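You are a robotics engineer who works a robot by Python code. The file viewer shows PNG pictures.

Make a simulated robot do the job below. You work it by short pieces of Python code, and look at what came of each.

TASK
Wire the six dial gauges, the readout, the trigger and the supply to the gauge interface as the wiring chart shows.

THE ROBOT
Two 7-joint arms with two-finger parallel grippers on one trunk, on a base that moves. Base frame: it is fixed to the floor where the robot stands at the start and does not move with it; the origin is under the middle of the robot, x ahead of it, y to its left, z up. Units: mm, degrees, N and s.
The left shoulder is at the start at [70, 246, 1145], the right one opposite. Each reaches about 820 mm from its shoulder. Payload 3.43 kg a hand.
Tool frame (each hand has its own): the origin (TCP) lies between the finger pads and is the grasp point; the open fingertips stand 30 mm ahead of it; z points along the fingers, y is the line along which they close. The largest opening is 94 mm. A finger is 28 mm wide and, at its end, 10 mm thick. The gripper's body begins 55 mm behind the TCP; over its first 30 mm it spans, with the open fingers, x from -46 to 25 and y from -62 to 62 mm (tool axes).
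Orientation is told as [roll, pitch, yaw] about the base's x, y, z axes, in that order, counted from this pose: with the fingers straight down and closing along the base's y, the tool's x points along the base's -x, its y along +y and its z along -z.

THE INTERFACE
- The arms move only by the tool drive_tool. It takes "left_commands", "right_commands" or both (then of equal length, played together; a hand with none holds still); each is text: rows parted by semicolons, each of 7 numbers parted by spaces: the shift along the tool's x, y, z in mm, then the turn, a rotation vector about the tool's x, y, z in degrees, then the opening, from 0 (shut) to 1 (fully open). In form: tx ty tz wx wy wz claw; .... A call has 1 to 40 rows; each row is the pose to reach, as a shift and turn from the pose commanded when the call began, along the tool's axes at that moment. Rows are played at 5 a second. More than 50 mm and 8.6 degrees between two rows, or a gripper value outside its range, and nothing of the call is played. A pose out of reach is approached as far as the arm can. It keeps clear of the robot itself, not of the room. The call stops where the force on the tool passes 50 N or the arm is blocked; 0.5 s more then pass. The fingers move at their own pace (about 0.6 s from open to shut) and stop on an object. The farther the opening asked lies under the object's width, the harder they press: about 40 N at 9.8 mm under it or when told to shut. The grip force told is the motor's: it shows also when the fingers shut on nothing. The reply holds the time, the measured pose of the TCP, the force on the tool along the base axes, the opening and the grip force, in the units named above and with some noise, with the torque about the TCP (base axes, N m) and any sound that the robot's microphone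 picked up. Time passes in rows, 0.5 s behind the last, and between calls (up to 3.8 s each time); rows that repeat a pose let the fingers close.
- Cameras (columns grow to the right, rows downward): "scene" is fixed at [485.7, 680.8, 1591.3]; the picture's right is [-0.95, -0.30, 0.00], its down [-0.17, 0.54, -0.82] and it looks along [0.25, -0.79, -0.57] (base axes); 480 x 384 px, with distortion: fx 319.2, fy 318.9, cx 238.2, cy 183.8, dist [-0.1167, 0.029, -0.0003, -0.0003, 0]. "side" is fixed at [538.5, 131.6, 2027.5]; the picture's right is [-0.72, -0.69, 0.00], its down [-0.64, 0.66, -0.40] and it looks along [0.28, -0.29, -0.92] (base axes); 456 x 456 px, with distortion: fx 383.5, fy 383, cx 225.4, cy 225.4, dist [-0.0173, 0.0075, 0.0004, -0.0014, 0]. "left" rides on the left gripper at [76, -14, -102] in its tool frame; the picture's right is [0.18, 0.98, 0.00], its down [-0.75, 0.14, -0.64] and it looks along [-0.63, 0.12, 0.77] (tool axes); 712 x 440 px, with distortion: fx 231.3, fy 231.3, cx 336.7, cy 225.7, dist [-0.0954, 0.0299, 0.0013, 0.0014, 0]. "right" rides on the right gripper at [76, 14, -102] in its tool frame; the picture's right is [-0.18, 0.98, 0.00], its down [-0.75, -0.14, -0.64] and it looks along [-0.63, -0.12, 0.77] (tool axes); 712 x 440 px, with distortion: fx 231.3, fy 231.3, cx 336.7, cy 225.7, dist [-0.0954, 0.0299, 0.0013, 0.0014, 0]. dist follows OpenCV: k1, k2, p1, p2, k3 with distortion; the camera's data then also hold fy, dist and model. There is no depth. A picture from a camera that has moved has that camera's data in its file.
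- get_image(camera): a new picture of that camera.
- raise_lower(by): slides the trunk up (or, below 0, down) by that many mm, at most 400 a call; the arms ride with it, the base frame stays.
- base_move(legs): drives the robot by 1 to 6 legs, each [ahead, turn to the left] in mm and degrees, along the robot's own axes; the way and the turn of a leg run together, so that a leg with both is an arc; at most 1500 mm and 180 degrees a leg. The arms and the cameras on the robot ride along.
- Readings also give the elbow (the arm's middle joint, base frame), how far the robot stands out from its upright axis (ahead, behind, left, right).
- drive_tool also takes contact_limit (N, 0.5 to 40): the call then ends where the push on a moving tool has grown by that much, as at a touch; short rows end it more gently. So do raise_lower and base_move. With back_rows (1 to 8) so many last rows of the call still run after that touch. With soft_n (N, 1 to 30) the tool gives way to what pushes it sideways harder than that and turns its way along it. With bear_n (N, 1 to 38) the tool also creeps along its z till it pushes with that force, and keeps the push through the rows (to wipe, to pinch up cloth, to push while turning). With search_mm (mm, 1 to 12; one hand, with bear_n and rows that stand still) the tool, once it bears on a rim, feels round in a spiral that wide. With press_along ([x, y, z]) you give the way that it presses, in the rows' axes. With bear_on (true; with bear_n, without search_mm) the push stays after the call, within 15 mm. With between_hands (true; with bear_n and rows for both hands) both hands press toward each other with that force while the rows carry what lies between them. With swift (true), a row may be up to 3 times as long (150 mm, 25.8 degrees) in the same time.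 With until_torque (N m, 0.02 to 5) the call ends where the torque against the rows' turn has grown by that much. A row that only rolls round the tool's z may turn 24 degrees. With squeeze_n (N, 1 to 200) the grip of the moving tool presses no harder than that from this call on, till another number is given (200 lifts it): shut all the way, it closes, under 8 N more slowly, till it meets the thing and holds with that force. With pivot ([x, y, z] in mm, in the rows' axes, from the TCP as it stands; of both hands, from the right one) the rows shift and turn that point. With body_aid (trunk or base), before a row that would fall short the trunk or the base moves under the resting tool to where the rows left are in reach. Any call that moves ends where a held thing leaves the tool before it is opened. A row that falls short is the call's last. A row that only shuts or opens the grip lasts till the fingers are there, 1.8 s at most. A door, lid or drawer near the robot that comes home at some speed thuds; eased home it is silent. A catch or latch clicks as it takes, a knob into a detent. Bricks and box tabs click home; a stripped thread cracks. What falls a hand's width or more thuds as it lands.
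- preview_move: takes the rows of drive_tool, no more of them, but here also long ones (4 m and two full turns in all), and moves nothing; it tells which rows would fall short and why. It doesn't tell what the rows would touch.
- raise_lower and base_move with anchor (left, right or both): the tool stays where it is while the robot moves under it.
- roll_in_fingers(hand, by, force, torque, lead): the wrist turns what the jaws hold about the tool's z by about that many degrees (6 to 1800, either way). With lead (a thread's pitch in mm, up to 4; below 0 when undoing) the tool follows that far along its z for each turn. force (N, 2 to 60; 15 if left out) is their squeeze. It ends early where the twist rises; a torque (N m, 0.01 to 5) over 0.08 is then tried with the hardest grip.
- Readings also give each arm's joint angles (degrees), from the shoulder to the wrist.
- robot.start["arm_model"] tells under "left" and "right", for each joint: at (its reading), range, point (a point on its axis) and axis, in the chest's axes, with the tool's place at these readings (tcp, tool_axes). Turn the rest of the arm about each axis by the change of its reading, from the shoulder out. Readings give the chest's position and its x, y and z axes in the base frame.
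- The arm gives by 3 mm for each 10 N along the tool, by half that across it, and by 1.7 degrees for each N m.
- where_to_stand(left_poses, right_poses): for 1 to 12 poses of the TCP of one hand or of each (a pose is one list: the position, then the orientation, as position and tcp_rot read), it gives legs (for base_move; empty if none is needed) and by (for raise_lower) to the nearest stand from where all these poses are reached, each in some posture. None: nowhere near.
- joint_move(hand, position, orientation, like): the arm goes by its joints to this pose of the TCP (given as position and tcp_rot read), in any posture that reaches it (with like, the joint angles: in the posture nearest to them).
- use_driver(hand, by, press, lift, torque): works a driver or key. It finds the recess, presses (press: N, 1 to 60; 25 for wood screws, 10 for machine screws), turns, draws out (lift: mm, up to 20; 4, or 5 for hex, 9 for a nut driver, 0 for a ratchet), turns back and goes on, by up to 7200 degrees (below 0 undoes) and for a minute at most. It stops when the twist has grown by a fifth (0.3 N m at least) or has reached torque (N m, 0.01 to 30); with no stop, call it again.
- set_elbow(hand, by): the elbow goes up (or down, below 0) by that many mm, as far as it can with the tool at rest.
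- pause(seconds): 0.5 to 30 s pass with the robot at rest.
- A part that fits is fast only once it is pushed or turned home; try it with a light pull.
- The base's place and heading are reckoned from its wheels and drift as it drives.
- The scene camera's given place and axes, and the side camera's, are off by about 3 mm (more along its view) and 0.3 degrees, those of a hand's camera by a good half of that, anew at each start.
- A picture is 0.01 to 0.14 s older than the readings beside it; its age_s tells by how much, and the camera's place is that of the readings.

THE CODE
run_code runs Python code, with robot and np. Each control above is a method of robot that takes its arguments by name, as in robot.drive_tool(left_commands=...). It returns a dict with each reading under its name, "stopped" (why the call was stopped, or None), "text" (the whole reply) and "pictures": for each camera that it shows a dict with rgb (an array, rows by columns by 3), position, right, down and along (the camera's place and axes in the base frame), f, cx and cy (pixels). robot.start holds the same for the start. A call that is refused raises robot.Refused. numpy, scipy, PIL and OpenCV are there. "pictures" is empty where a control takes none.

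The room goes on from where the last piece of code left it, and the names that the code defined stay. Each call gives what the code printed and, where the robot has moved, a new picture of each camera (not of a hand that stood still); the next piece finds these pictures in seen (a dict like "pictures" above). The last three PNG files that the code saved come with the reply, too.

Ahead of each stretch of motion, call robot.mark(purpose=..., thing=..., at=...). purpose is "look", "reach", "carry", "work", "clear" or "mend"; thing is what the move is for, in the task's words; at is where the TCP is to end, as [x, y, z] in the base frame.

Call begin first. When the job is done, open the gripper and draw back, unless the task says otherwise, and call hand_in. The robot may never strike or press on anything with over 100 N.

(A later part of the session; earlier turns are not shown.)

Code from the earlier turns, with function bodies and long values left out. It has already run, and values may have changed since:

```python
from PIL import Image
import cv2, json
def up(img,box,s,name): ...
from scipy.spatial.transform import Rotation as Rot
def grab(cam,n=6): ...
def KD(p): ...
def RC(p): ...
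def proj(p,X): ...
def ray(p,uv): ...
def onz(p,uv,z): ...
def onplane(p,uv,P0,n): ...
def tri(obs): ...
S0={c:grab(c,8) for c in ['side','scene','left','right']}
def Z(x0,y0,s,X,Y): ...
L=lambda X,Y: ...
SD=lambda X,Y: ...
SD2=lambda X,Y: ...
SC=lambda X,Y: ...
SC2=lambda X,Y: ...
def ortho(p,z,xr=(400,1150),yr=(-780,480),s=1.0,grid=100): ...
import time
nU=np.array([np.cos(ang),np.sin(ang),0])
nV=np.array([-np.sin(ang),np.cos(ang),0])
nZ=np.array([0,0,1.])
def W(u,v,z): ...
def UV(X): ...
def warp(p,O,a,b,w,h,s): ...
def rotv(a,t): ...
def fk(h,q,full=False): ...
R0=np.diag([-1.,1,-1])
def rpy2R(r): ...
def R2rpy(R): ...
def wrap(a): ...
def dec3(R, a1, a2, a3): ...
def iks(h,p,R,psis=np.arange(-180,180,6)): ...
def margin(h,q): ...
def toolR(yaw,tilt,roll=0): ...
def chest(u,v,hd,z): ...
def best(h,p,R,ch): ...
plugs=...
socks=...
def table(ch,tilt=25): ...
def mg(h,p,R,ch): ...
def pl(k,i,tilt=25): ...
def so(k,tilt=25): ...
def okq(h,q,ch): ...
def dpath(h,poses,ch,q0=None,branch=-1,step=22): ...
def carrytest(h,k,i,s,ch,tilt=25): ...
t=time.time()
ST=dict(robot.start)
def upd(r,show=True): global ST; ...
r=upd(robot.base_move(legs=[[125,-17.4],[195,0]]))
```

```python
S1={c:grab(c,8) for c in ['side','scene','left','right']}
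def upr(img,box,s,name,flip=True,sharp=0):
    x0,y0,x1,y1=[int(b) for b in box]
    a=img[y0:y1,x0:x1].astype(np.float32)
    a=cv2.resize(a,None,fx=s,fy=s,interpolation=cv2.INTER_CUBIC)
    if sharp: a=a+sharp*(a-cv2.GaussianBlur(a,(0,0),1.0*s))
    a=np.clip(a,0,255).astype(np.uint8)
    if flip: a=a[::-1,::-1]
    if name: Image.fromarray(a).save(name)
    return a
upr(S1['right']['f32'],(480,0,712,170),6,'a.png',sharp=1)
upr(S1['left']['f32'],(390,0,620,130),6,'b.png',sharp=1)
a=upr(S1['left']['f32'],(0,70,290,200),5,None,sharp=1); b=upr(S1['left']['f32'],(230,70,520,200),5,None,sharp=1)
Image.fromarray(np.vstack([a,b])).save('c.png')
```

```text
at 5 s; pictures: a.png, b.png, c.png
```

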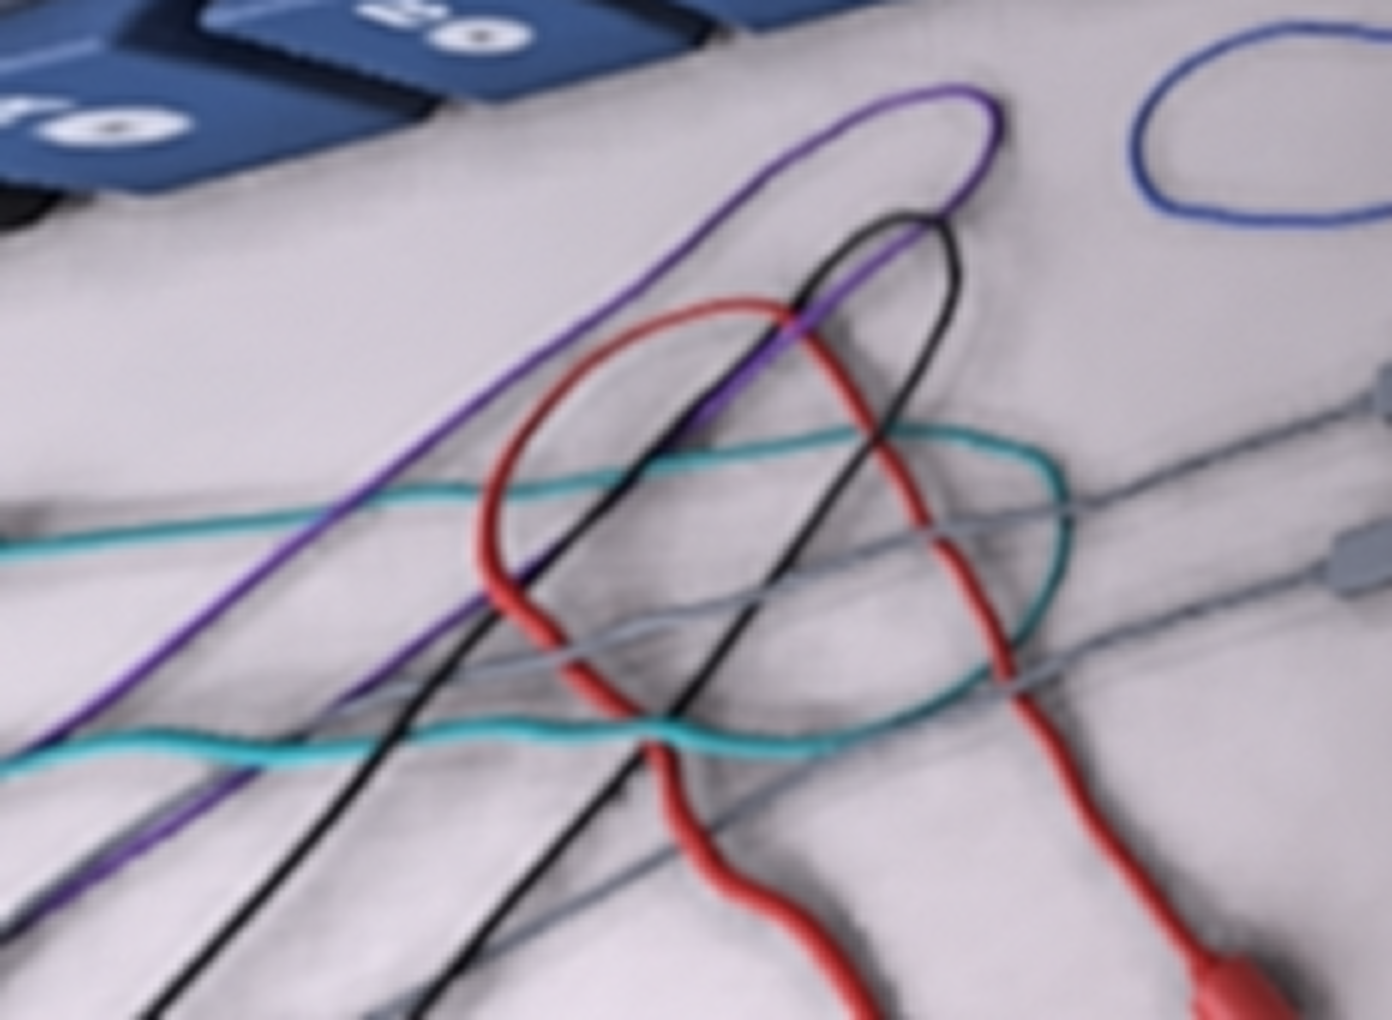

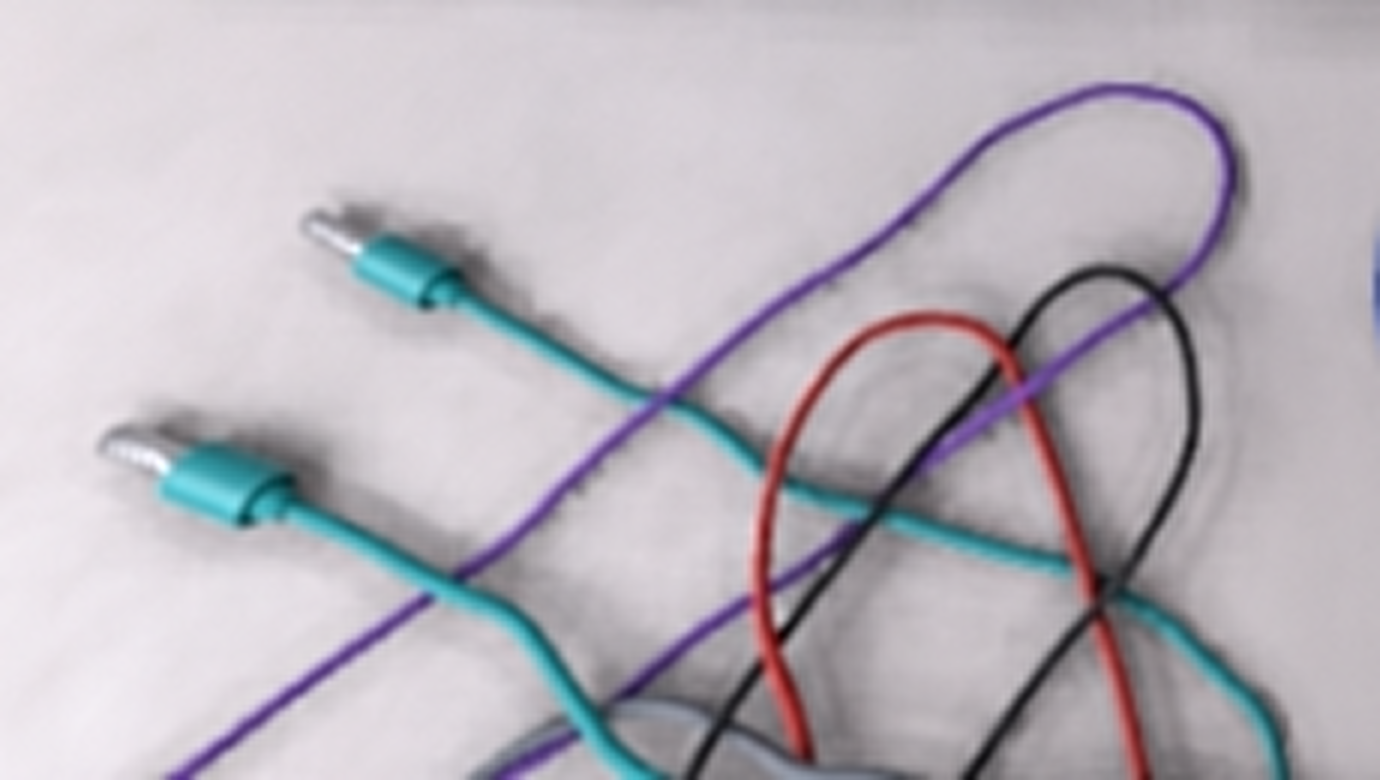

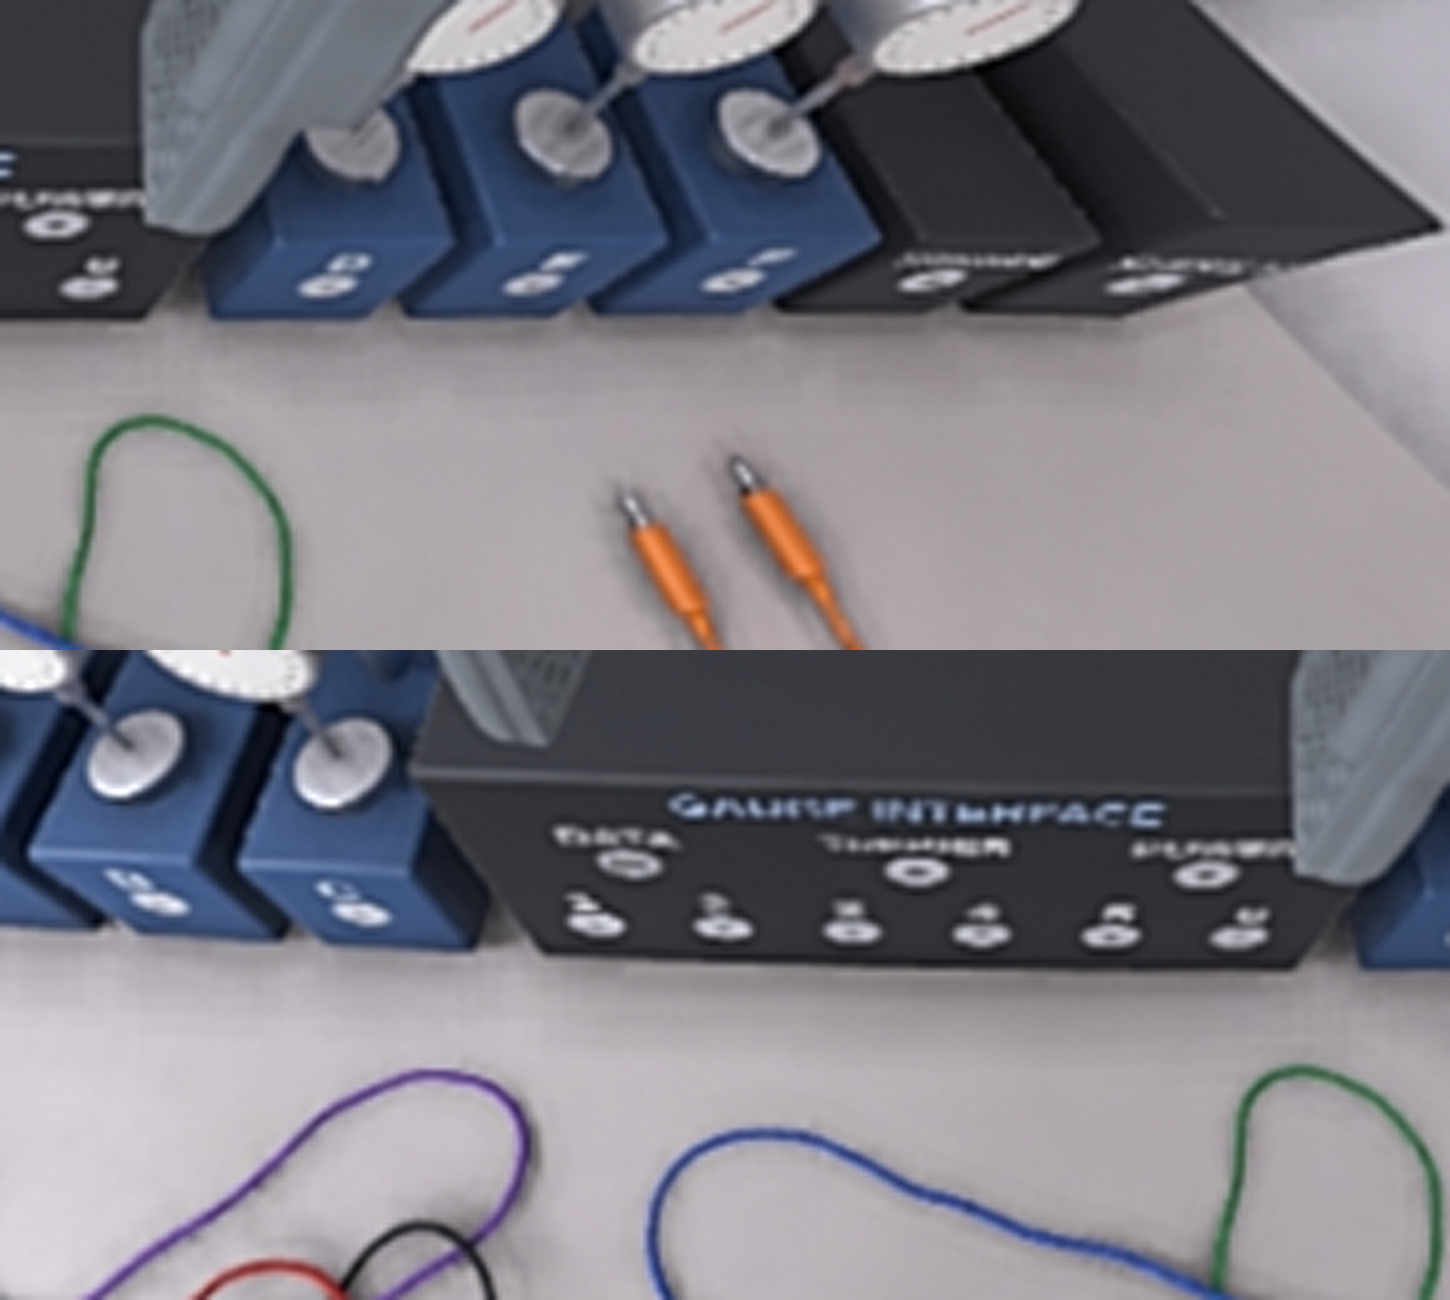

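```python
upr(S1['right']['f32'],(200,0,540,230),4,'a.png',sharp=1)
def cam2tool(h,p=None):
    p=p or S1[h]; R=rpy2R(ST[h+'_tcp_rot']); t=np.array(ST[h+'_position'])
    return R.T@(p['position']-t), RC(p)@R
for h in ('left','right'): print(h,*cam2tool(h),sep='\n')
def overlay(p,lines,box,s,name,flip=False,sharp=0.7):
    a=np.ascontiguousarray(upr(p.get('f32',p['rgb']),box,s,None,flip=False,sharp=sharp))
    for L_,col in lines:
        L_=np.atleast_2d(L_); uv=(proj(p,L_)-np.array(box[:2])+.5)*s-.5
        if len(uv)==1: cv2.drawMarker(a,tuple(int(round(x)) for x in uv[0]),col,cv2.MARKER_CROSS,11,1)
        else: cv2.polylines(a,[np.round(uv*16).astype(np.int32)],False,col,1,cv2.LINE_AA,4)
    if flip: a=a[::-1,::-1]
    if name: Image.fromarray(a).save(name)
    return a
def pose(h): return np.array(ST[h+'_position']),rpy2R(ST[h+'_tcp_rot'])
def fingerlines(h,w=None):
    t,R=pose(h); w=(w if w is not None else ST[h+'_gripper_width'])/2
    return [(np.array([[14,s*w,-20],[14,s*w,30],[-14,s*w,30],[-14,s*w,-20]])@R.T+t,(255,0,0)) for s in (1,-1)]+[(np.array([[14,s*w,30],[14,s*(w+10),30]])@R.T+t,(0,255,0)) for s in (1,-1)]
overlay(S1['left'],fingerlines('left'),(170,130,490,290),4,'b.png')
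overlay(S1['right'],fingerlines('right'),(180,130,500,290),4,'c.png')
```

```text
left
[  76.19  -13.89 -102.98]
[[ 0.19  0.98 -0.  ]
 [-0.75  0.14 -0.64]
 [-0.63  0.12  0.77]]
right
[  77.01   16.81 -101.33]
[[-0.18  0.98 -0.  ]
 [-0.75 -0.14 -0.64]
 [-0.63 -0.12  0.77]]
at 5 s; pictures: a.png, b.png, c.png
```

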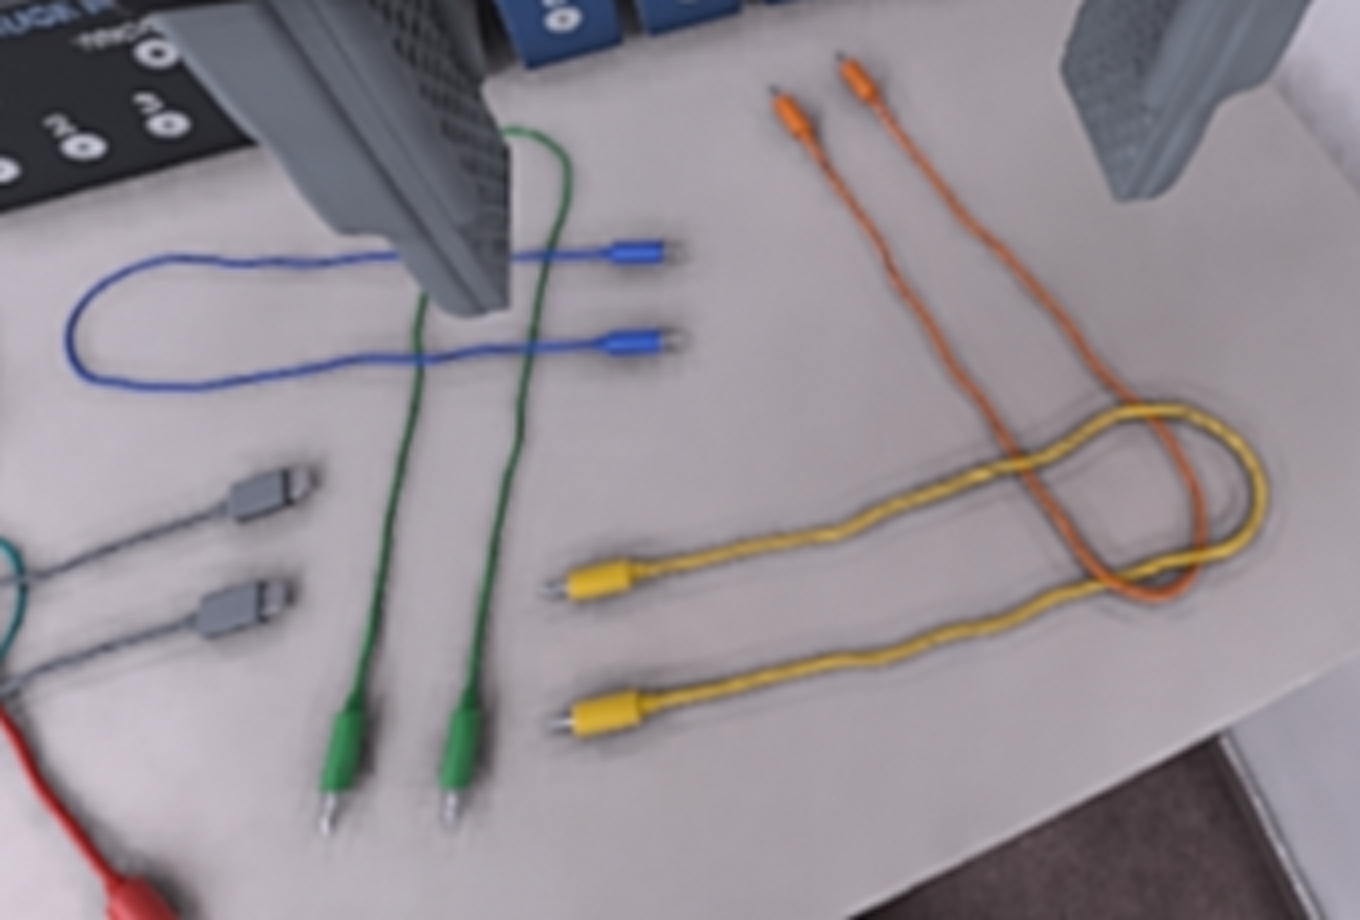

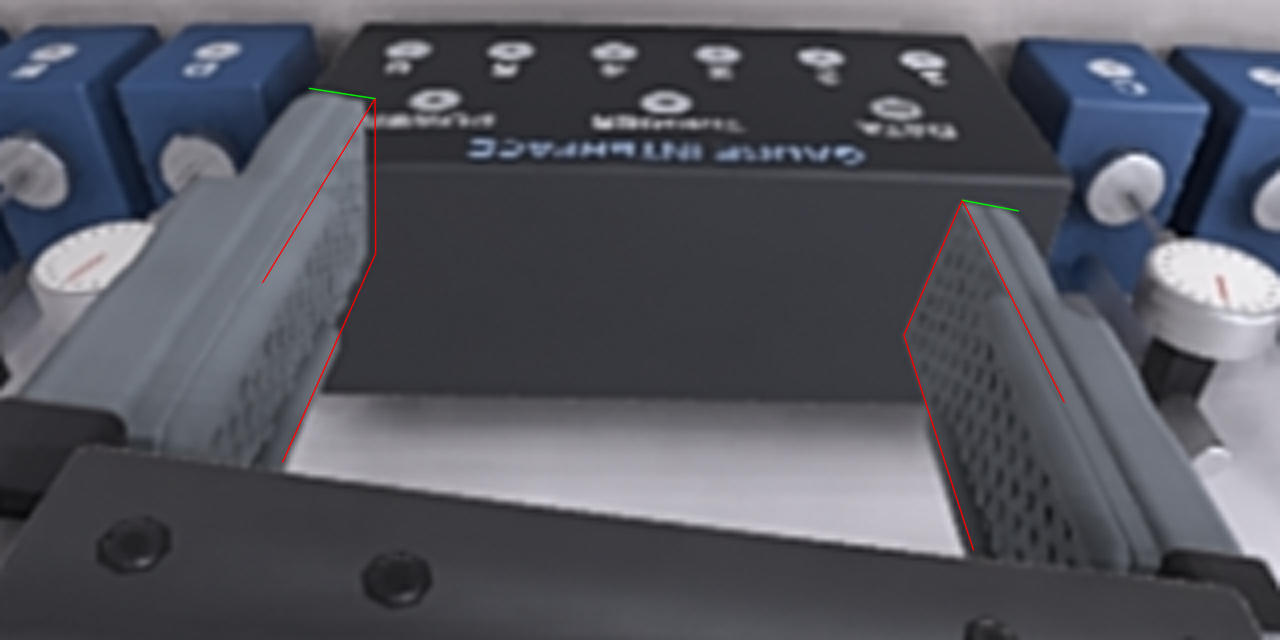

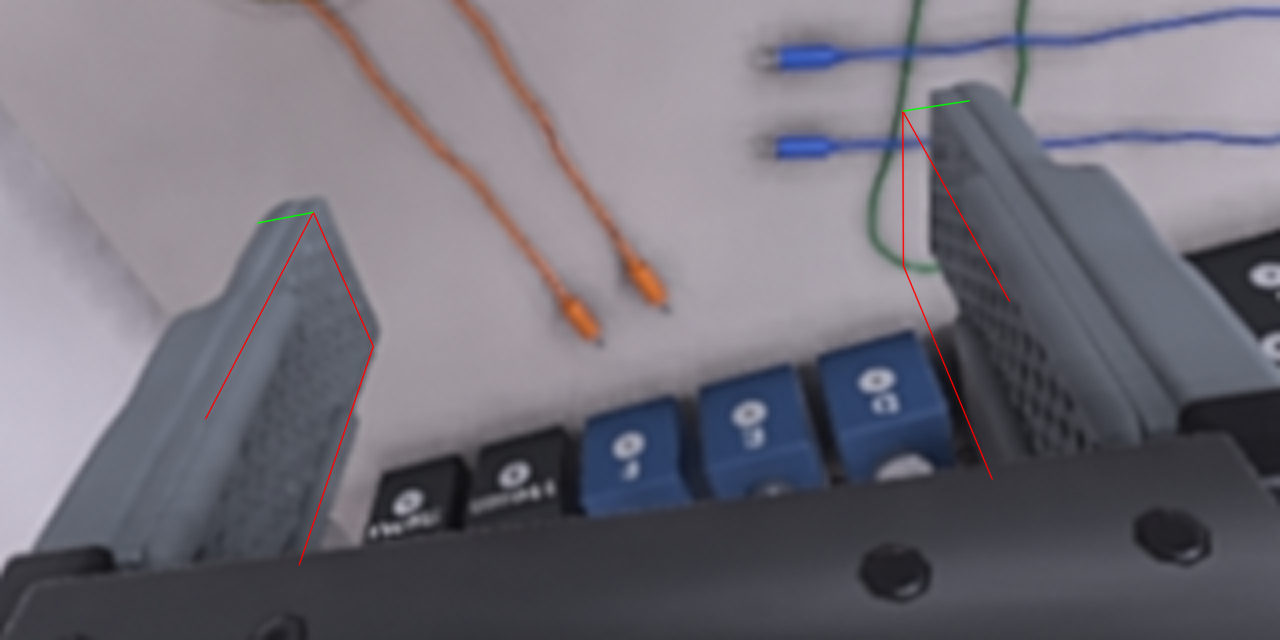

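```python
for h in ('left','right'):
    for i in range(4):
        p=robot.get_image(camera=h)['pictures'][h]; print(h,p['position'],p['right']*100,p['along']*100,p['age_s'])
    print('seen',seen[h]['position'], 'S0',S0[h]['position'],robot.start['pictures'][h]['position'])
    for p,t,r_ in ((robot.start['pictures'][h],robot.start[h+'_position'],robot.start[h+'_tcp_rot']),(r['pictures'][h] if h in r['pictures'] else seen[h],ST[h+'_position'],ST[h+'_tcp_rot'])):
        R=rpy2R(r_); print(R.T@(p['position']-np.array(t)), (RC(p)@R*100).ravel())
    c,Rc=np.array(ST['chest position']),np.array(ST['chest axes']).T
    p,R=fk(h,ST[h+'_joint angles']); print('fk',Rc@p+c,R2rpy(Rc@R),ST[h+'_position'])
a=warp(S1['left'],W(978,560,1030),-nV,-nZ,1260,180,1.2); b=warp(S1['right'],W(978,560,1030),-nV,-nZ,1260,180,1.2)
Image.fromarray(np.vstack([a,b])).save('a.png')
print(robot.preview_move(left_commands='0 0 100 0 0 30 1'))
```

```text
left [ 799.5 -156.  1344.6] [11.54 99.33  0.13] [ 63.83  -7.32 -76.64] 0.041
left [ 799.5 -156.  1344.6] [11.54 99.33  0.13] [ 63.83  -7.32 -76.64] 0.041
left [ 799.5 -156.  1344.6] [11.54 99.33  0.13] [ 63.83  -7.32 -76.64] 0.041
left [ 799.5 -156.  1344.6] [11.54 99.33  0.13] [ 63.83  -7.32 -76.64] 0.041
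seen [ 799.5 -156.  1344.6] S0 [ 497.5   69.4 1342.8] [ 497.5   69.4 1342.8]
[  76.    -14.57 -101.97] [ 18.24  98.32  -0.02 -75.31  13.96 -64.3  -63.21  11.75  76.59]
[  76.19  -13.89 -102.98] [ 18.69  98.24  -0.3  -75.3   14.13 -64.27 -63.1   12.24  76.61]
fk [ 876.63 -166.31 1241.73] [ -0.04  -0.06 -17.27] [876.3, -165.7, 1241.6]
right [ 517.  -354.  1359.2] [46.68 88.44  0.05] [ 56.98 -30.03 -76.5 ] 0.027
right [ 517.  -354.  1359.2] [46.68 88.44  0.05] [ 56.98 -30.03 -76.5 ] 0.027
right [ 517.  -354.  1359.2] [46.68 88.44  0.05] [ 56.98 -30.03 -76.5 ] 0.027
right [ 517.  -354.  1359.2] [46.68 88.44  0.05] [ 56.98 -30.03 -76.5 ] 0.027
seen [ 517.  -354.  1359.2] S0 [ 287.2 -204.5 1358.9] [ 287.2 -204.5 1358.9]
[  76.72   14.2  -102.23] [-18.27  98.32  -0.11 -75.44 -14.09 -64.11 -63.05 -11.63  76.75]
[  77.01   16.81 -101.33] [-18.27  98.32  -0.02 -75.31 -14.   -64.28 -63.2  -11.73  76.6 ]
fk [ 585.37 -392.37 1258.28] [  0.07  -0.05 -17.22] [585.7, -393.0, 1258.0]
{'stopped': None, 'text': 'every row is in reach', 'every row is in reach': '', 'pictures': {}}
at 5 s; pictures: scene, side, a.png
```

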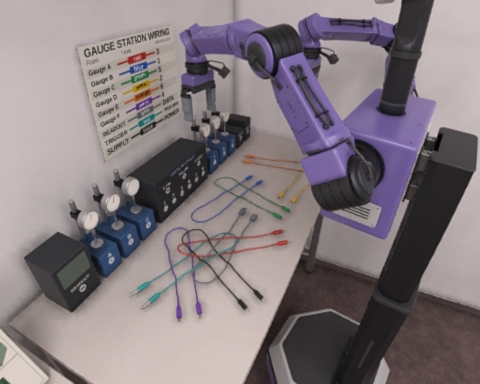

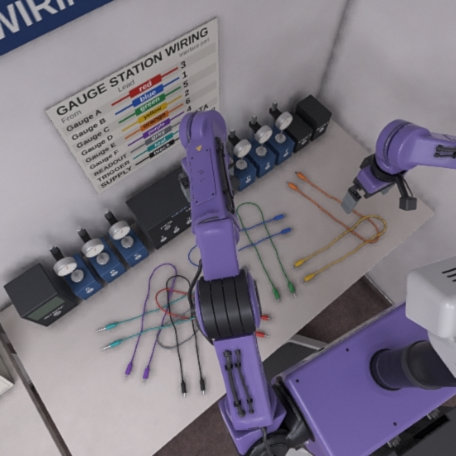

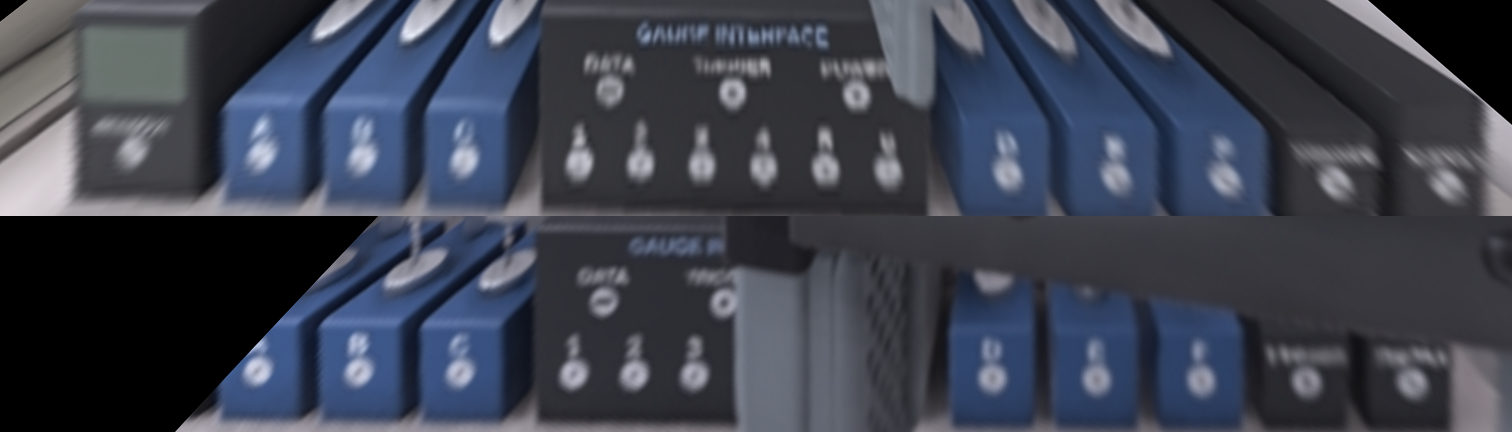

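```python
a1=robot.get_image(camera='left')['pictures']['left']['rgb'].astype(int);a2=robot.get_image(camera='left')['pictures']['left']['rgb'].astype(int);print('frame diff',np.abs(a1-a2).mean())
from scipy.interpolate import CubicSpline, PchipInterpolator
def mount(h):
    s=-1 if h=='left' else 1; ph=np.radians(10.53); t=np.radians(40)
    rad=np.array([np.cos(ph),s*np.sin(ph),0]); al=-rad*np.sin(t)+np.array([0,0,np.cos(t)]); ri=np.array([-s*np.sin(ph),np.cos(ph),0]); dn=np.cross(al,ri)
    return rad*77.6+np.array([0,0,-102.1]),np.array([ri,dn,al])
def pose_from(p,h):
    c,M=mount(h); R=RC(p).T@M; return p['position']-R@c,R
def cur(h):
    p=robot.get_image(camera=h)['pictures'][h]; return pose_from(p,h)
def ytr(R):
    # yaw, tilt, roll with R=Rz(yaw)Rx(roll)Ry(-tilt)R0
    y,r_,t=Rot.from_matrix(R@R0).as_euler('ZXY',degrees=True); return y,-t,r_
YAW={'left':-17.3,'right':-17.3}; OPEN={'left':1.0,'right':1.0}
def cur7(h):
    p,R=cur(h); y,t,r_=ytr(R); y=YAW[h]+wrap(y-YAW[h]); YAW[h]=y
    return np.r_[p,y,t,r_,OPEN[h]]
def w7(p,yaw,tilt,op,roll=0): return np.r_[p,yaw,tilt,roll,op]
def R7(w): return toolR(w[3],w[4],w[5])
def smooth(ctrl,vmax=42,wmax=7.6,nmin=3):
    # clamped B-spline through the ends, rounding the corners between
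    from scipy.interpolate import BSpline
    C=np.array(ctrl,float);n=len(C);k=min(3,n-1) if n<5 else 2
    kn=np.r_[[0]*k,np.linspace(0,1,n-k+1),[1]*k]; D=BSpline(kn,C,k)(np.linspace(0,1,400))
    dl=np.linalg.norm(np.diff(D[:,:3],axis=0),axis=1)/vmax; da=np.linalg.norm(np.diff(D[:,3:6],axis=0),axis=1)/wmax
    s=np.r_[0,np.cumsum((dl**4+da**4)**.25+1e-9)]; Lg=s[-1]
    N=max(nmin,int(np.ceil(Lg+2.2)))
    v=np.minimum(1,np.minimum((np.arange(N)+.7)/2.2,(N-np.arange(N)-.5)/2.6)); 
    while Lg/v.sum()>1.05:
        N+=1; v=np.minimum(1,np.minimum((np.arange(N)+.7)/2.2,(N-np.arange(N)-.5)/2.6))
    si=np.cumsum(v)/v.sum()*Lg
    return np.stack([np.interp(si,s,D[:,j]) for j in range(7)],1)
def rows(start,W7):
    p0,Rs=start[:3],R7(start); out=[]
    for w in W7:
        d=Rs.T@(w[:3]-p0); rv=Rot.from_matrix(Rs.T@R7(w)).as_rotvec(degrees=True)
        out.append(' '.join(f'{x:.2f}' for x in np.r_[d,rv])+f' {np.clip(w[6],0,1):.3f}')
    return '; '.join(out)
def brief(r,h):
    print(f"t={r['time']} stop={r['stopped']} pos={r[h+'_position']} rot={r[h+'_tcp_rot']} F={r[h+'_contact_force']} T={r[h+'_wrist_torque']} w={r[h+'_gripper_width']} g={r[h+'_grasp_force']} q={r[h+'_joint angles']} el={r[h+'_elbow']} chest={r['chest position']}")
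    known=('time','left_','right_','trunk travel','robot x','stands out','chest ')
    ex=[l for l in r['text'].split('\n') if not l.startswith(known)]
    if ex: print('   >>',' | '.join(ex))
LOG=[]
def drive(h,start,W7,**kw):
    r=robot.drive_tool(**{h+'_commands':rows(start,W7)},**kw); upd(r,False); brief(r,h)
    OPEN[h]=W7[-1][6]; 
    if not r['stopped']: YAW[h]=W7[-1][3]
    LOG.append((h,W7[-1],{k:v for k,v in r.items() if k!='pictures'})); return r
def preview(h,start,W7): t=robot.preview_move(**{h+'_commands':rows(start,W7)})['text']; print('preview',len(W7),'rows:',t); return t=='every row is in reach'
def chnow(): return np.array(ST['chest position']),np.array(ST['chest axes']).T
def dpcheck(h,start,W7):
    v,Q=dpath(h,[(w[:3],R7(w)) for w in [start]+list(W7)],chnow(),q0=np.array(ST[h+'_joint angles']),branch=np.sign(ST[h+'_joint angles'][5]),step=25); print('dp margin',v, None if Q is None else Q[-1]); return Q
print(cur7('left'),cur7('right'))
TILT=22; ZT=861.
def fwd(yaw): return np.array([np.cos(np.radians(yaw)),np.sin(np.radians(yaw)),0])
def lowdown(tilt): return 14*np.sin(np.radians(tilt))+30*np.cos(np.radians(tilt))
for c in ('left','right'): ortho(S1[c],867,xr=(680,860),yr=(-440,-100),s=4,grid=20).save(('a' if c=='left' else 'b')+'.png')
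s=cur7('left'); g=w7(np.array([779,-376,ZT+33+50.])-fwd(-108)*12,-108,TILT,.38)
path=smooth([s,w7([830,-290,1130],-65,10,.7),w7(g[:3]+[0,0,70],-103,TILT,.4),g]); preview('left',s,path); dpcheck('left',s,path);
```

```text
frame diff 12.092030558392917
[ 876.55 -164.82 1242.47  -17.16   -0.04    0.07    1.  ] [ 585.81 -390.26 1257.24  -17.3     0.1     0.01    1.  ]
preview 16 rows: every row is in reach
dp margin 20.951739096661555 [ 75.04  -2.05  90.19  56.05 -68.99 -75.42 -14.37]
at 5 s; pictures: scene, side, a.png, b.png
```

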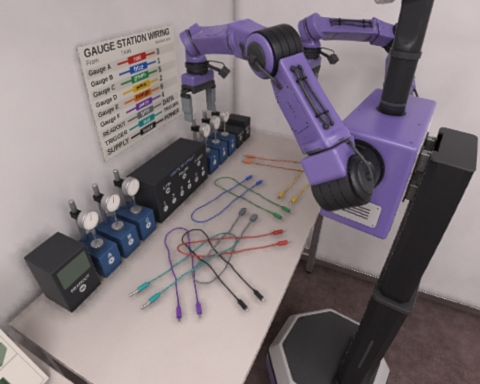

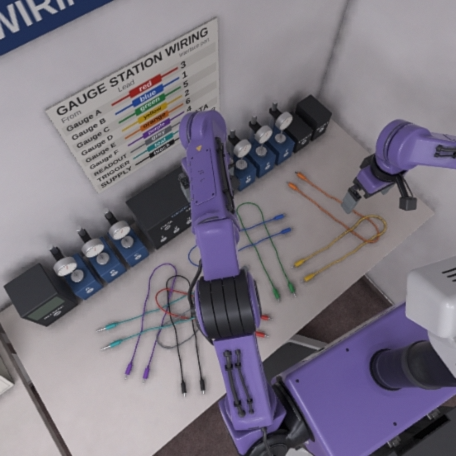

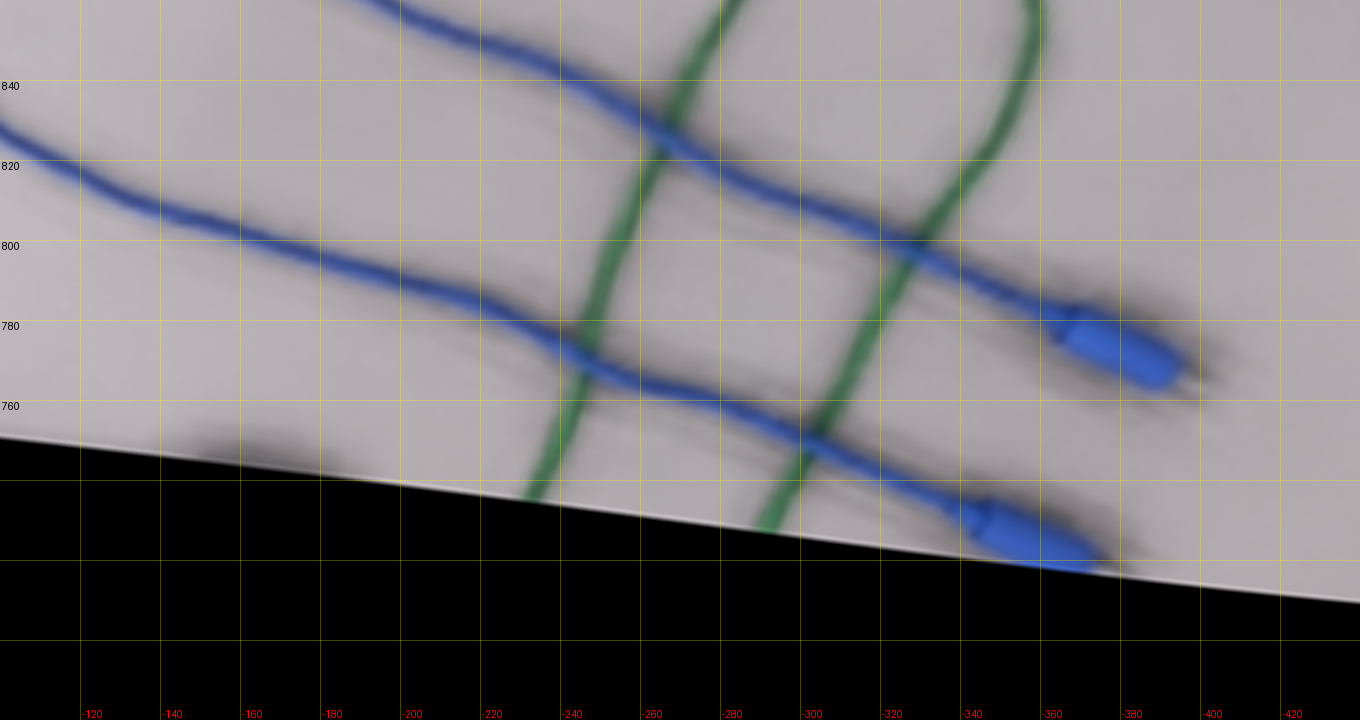

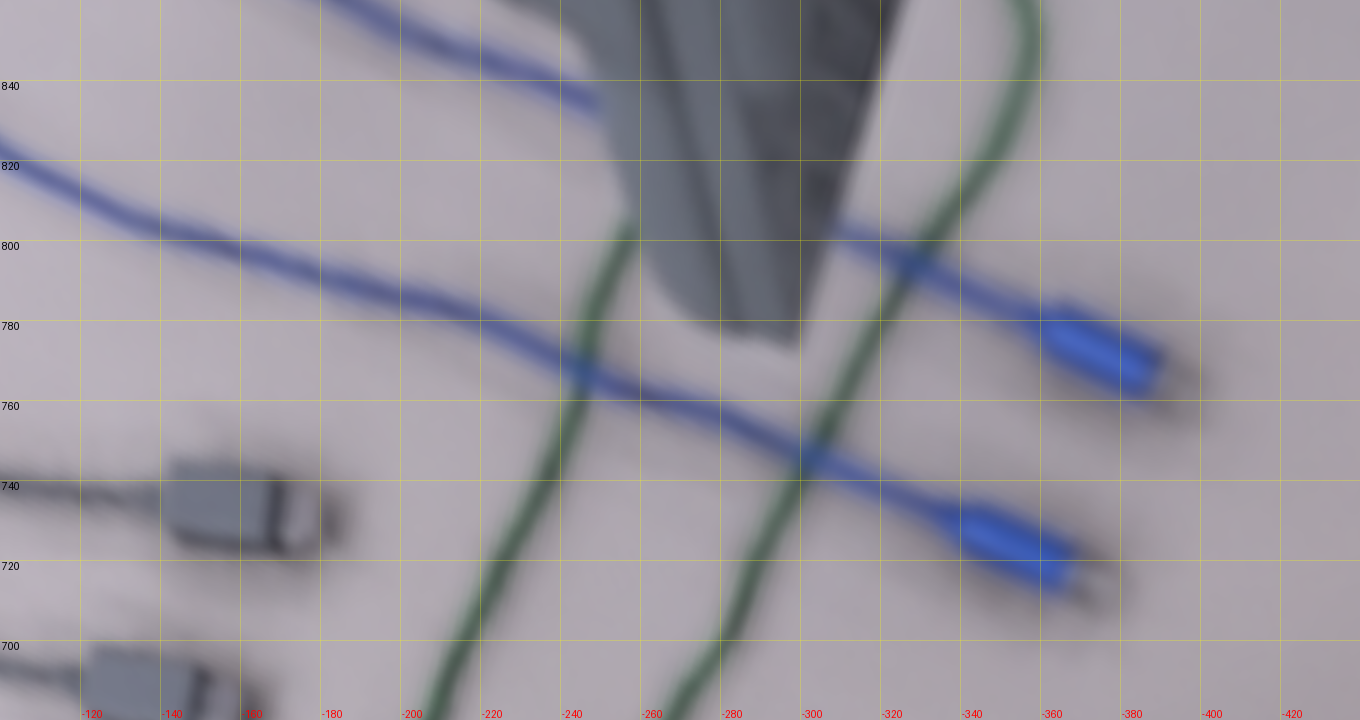

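```python
s=cur7('left'); g=w7(np.array([773,-378,ZT+33+45.])-fwd(-113)*12,-113,TILT,.38)
path=smooth([s,w7([830,-290,1130],-68,10,.7),w7(g[:3]+[0,0,70],-108,TILT,.4),g])
if preview('left',s,path):
    robot.mark(purpose='reach',thing='blue lead, first plug',at=[778,-367,894])
    drive('left',s,path)
    H=grab('left',8); print(cur7('left'),g)
    VIEWS=[('left',0,S0['left']),('right',0,S0['right']),('left',1,S1['left']),('right',1,S1['right']),('left',1,H)]
    overlay(H,fingerlines('left'),(220,60,460,260),5,'a.png',flip=True)
    ortho(H,867,xr=(700,820),yr=(-440,-300),s=8,grid=10).save('b.png')
```

```text
preview 17 rows: every row is in reach
t=9.4 stop=None pos=[778.4, -368.4, 937.4] rot=[0.0, -22.0, -113.3] F=[0.2, -0.2, -0.3] T=[0.01, 0.04, -0.01] w=35.8 g=0.2 q=[99.1, -14.5, 43.0, 53.3, -12.9, -52.7, -43.4] el=[680.2, -32.3, 1266.3] chest=[305.3, -75.7, 1243.9]
   >> left joints allow a turn about the tool's z of: [150.0, -100.0]
[ 777.98 -368.25  936.84 -113.29   21.97   -0.07    0.38] [ 777.69 -366.95  939.   -113.     22.      0.      0.38]
at 9 s; pictures: scene, left, side, a.png, b.png
```

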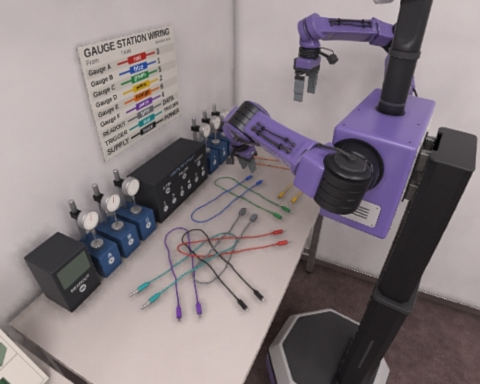

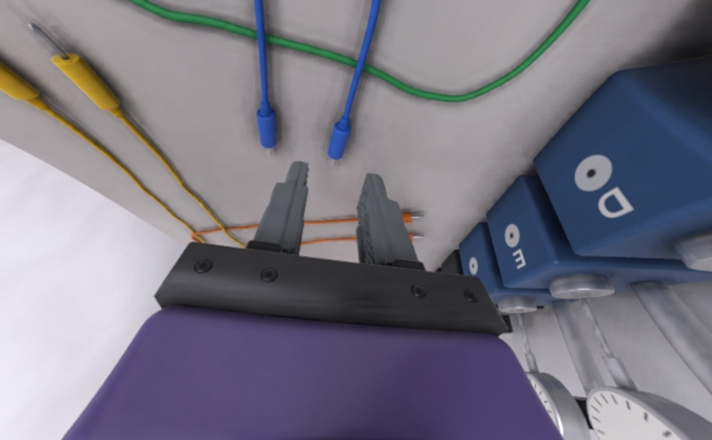

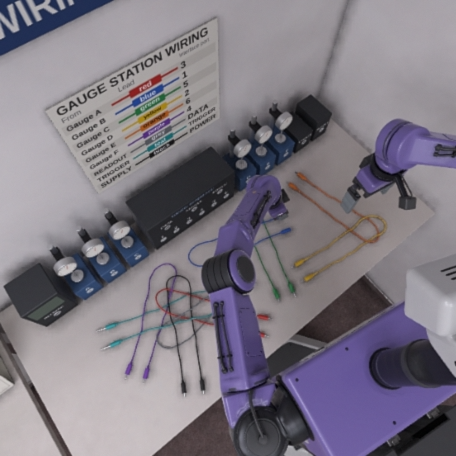

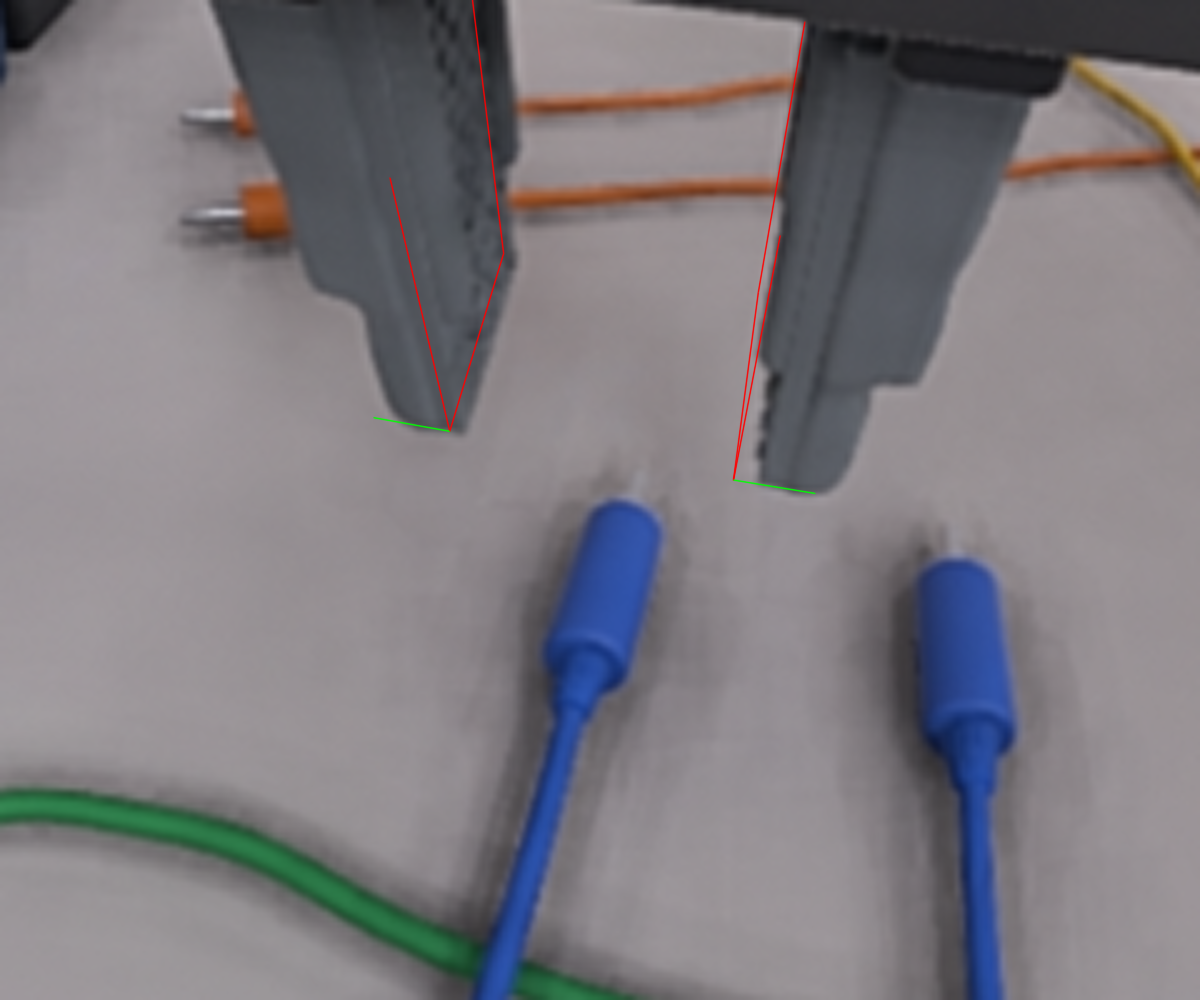

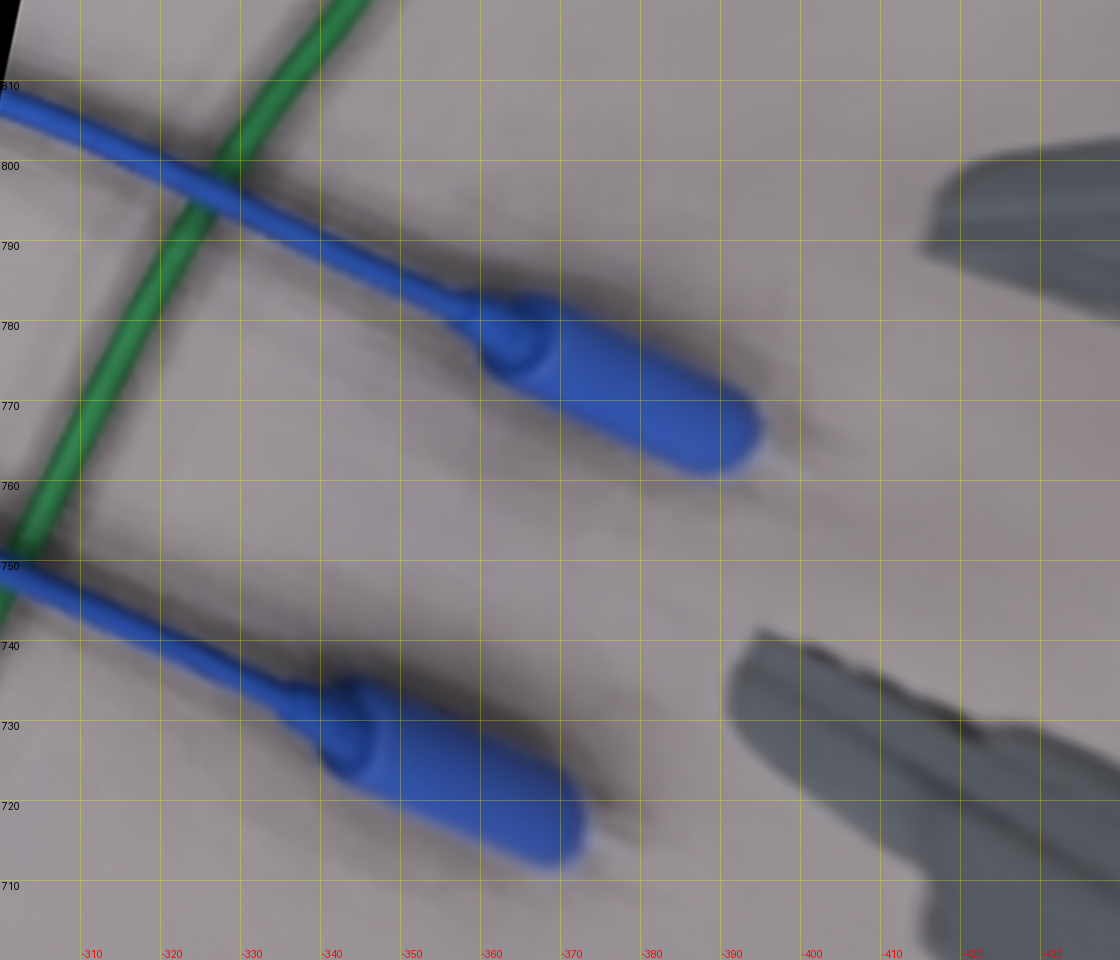

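```python
from scipy.ndimage import gaussian_filter, map_coordinates
SOCK={k:W(978+0.006*v,v,z-8) for k,(v,z) in socks.items()}
def ring(p,X0,rng=9,R=10.5,n=nU,show=False):
    """centre of the white ring near X0, as a pixel"""
    a=np.cross([0,0,1.],n); s=2; half=rng+17
    g=np.arange(-half*s,half*s+1)/s; aa,bb=np.meshgrid(g,g)
    X=X0-aa.reshape(-1,1)*a-bb.reshape(-1,1)*nZ; uv=proj(p,X); c=(X0-p['position'])@RC(p).T
    Hh,Ww=p['rgb'].shape[:2]; u0=proj(p,X0)[0]
    if c[2]<10 or np.hypot(c[0],c[1])>2.3*c[2] or not(8<u0[0]<Ww-8 and 8<u0[1]<Hh-8): return None
    im=p.get('f32',p['rgb']).astype(np.float32)[...,0]
    pa=map_coordinates(im,[uv[:,1],uv[:,0]],order=3,mode='nearest').reshape(aa.shape)
    k=np.arange(-15*s,15*s+1)/s; ka,kb=np.meshgrid(k,k); rr=np.hypot(ka,kb)
    inn=np.clip(R+.25-rr,0,.5)*2*(rr>R-4); out=np.clip(rr-R+.25,0,.5)*2*(rr<R+3)
    K=(inn/inn.sum()-out/out.sum()).astype(np.float32)
    C=cv2.filter2D(pa,-1,K); C2=np.where((np.abs(aa)<=rng)&(np.abs(bb)<=rng),C,-1e9); i,j=np.unravel_index(C2.argmax(),C.shape)
    dj=.5*(C[i,j-1]-C[i,j+1])/(C[i,j-1]-2*C[i,j]+C[i,j+1]); di=.5*(C[i-1,j]-C[i+1,j])/(C[i-1,j]-2*C[i,j]+C[i+1,j])
    da,db=g[j]+np.clip(dj,-1,1)/s,g[i]+np.clip(di,-1,1)/s; Xc=X0-da*a-db*nZ
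    vis=np.ascontiguousarray(np.repeat(np.clip(pa,0,255).astype(np.uint8)[...,None],3,2))
    cv2.circle(vis,(int((da+half)*s*16),int((db+half)*s*16)),int(R*s*16),(255,0,0),1,cv2.LINE_AA,4)
    return dict(uv=proj(p,Xc)[0],X=Xc,score=float(C[i,j]),vis=vis,edge=max(abs(da),abs(db))>rng-.6)
ALL=[('side',0,S0['side']),('scene',0,S0['scene'])]+VIEWS
def sheet(views,rng=16):
    out=[];res=[]
    for c,st,p in views:
        row=[];rs={}
        for k,X in SOCK.items():
            r_=ring(p,X,rng); rs[k]=r_
            v=cv2.resize(r_['vis'],(84,84),interpolation=cv2.INTER_AREA) if r_ else np.zeros((84,84,3),np.uint8)
            cv2.putText(v,k+(f" {r_['score']:.0f}" if r_ else ''),(1,82),0,.35,(255,255,0),1); row.append(v)
        out.append(np.hstack(row)); res.append(rs)
    return np.vstack(out),res
im,RS=sheet(ALL); Image.fromarray(im).save('a.png')
a=upr(H['f32'],(270,145,400,235),10,None,flip=False,sharp=.7); Image.fromarray(a).save('b.png')
a=[upr(S1[h]['f32'],b,8,None,flip=False,sharp=.7) for h,bs in (('left',[(225,140,285,230),(385,165,445,255)]),('right',[(230,165,290,255),(395,140,455,230)])) for b in bs]
Image.fromarray(np.hstack(a)).save('c.png')
```

```text
at 9 s; pictures: a.png, b.png, c.png
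```

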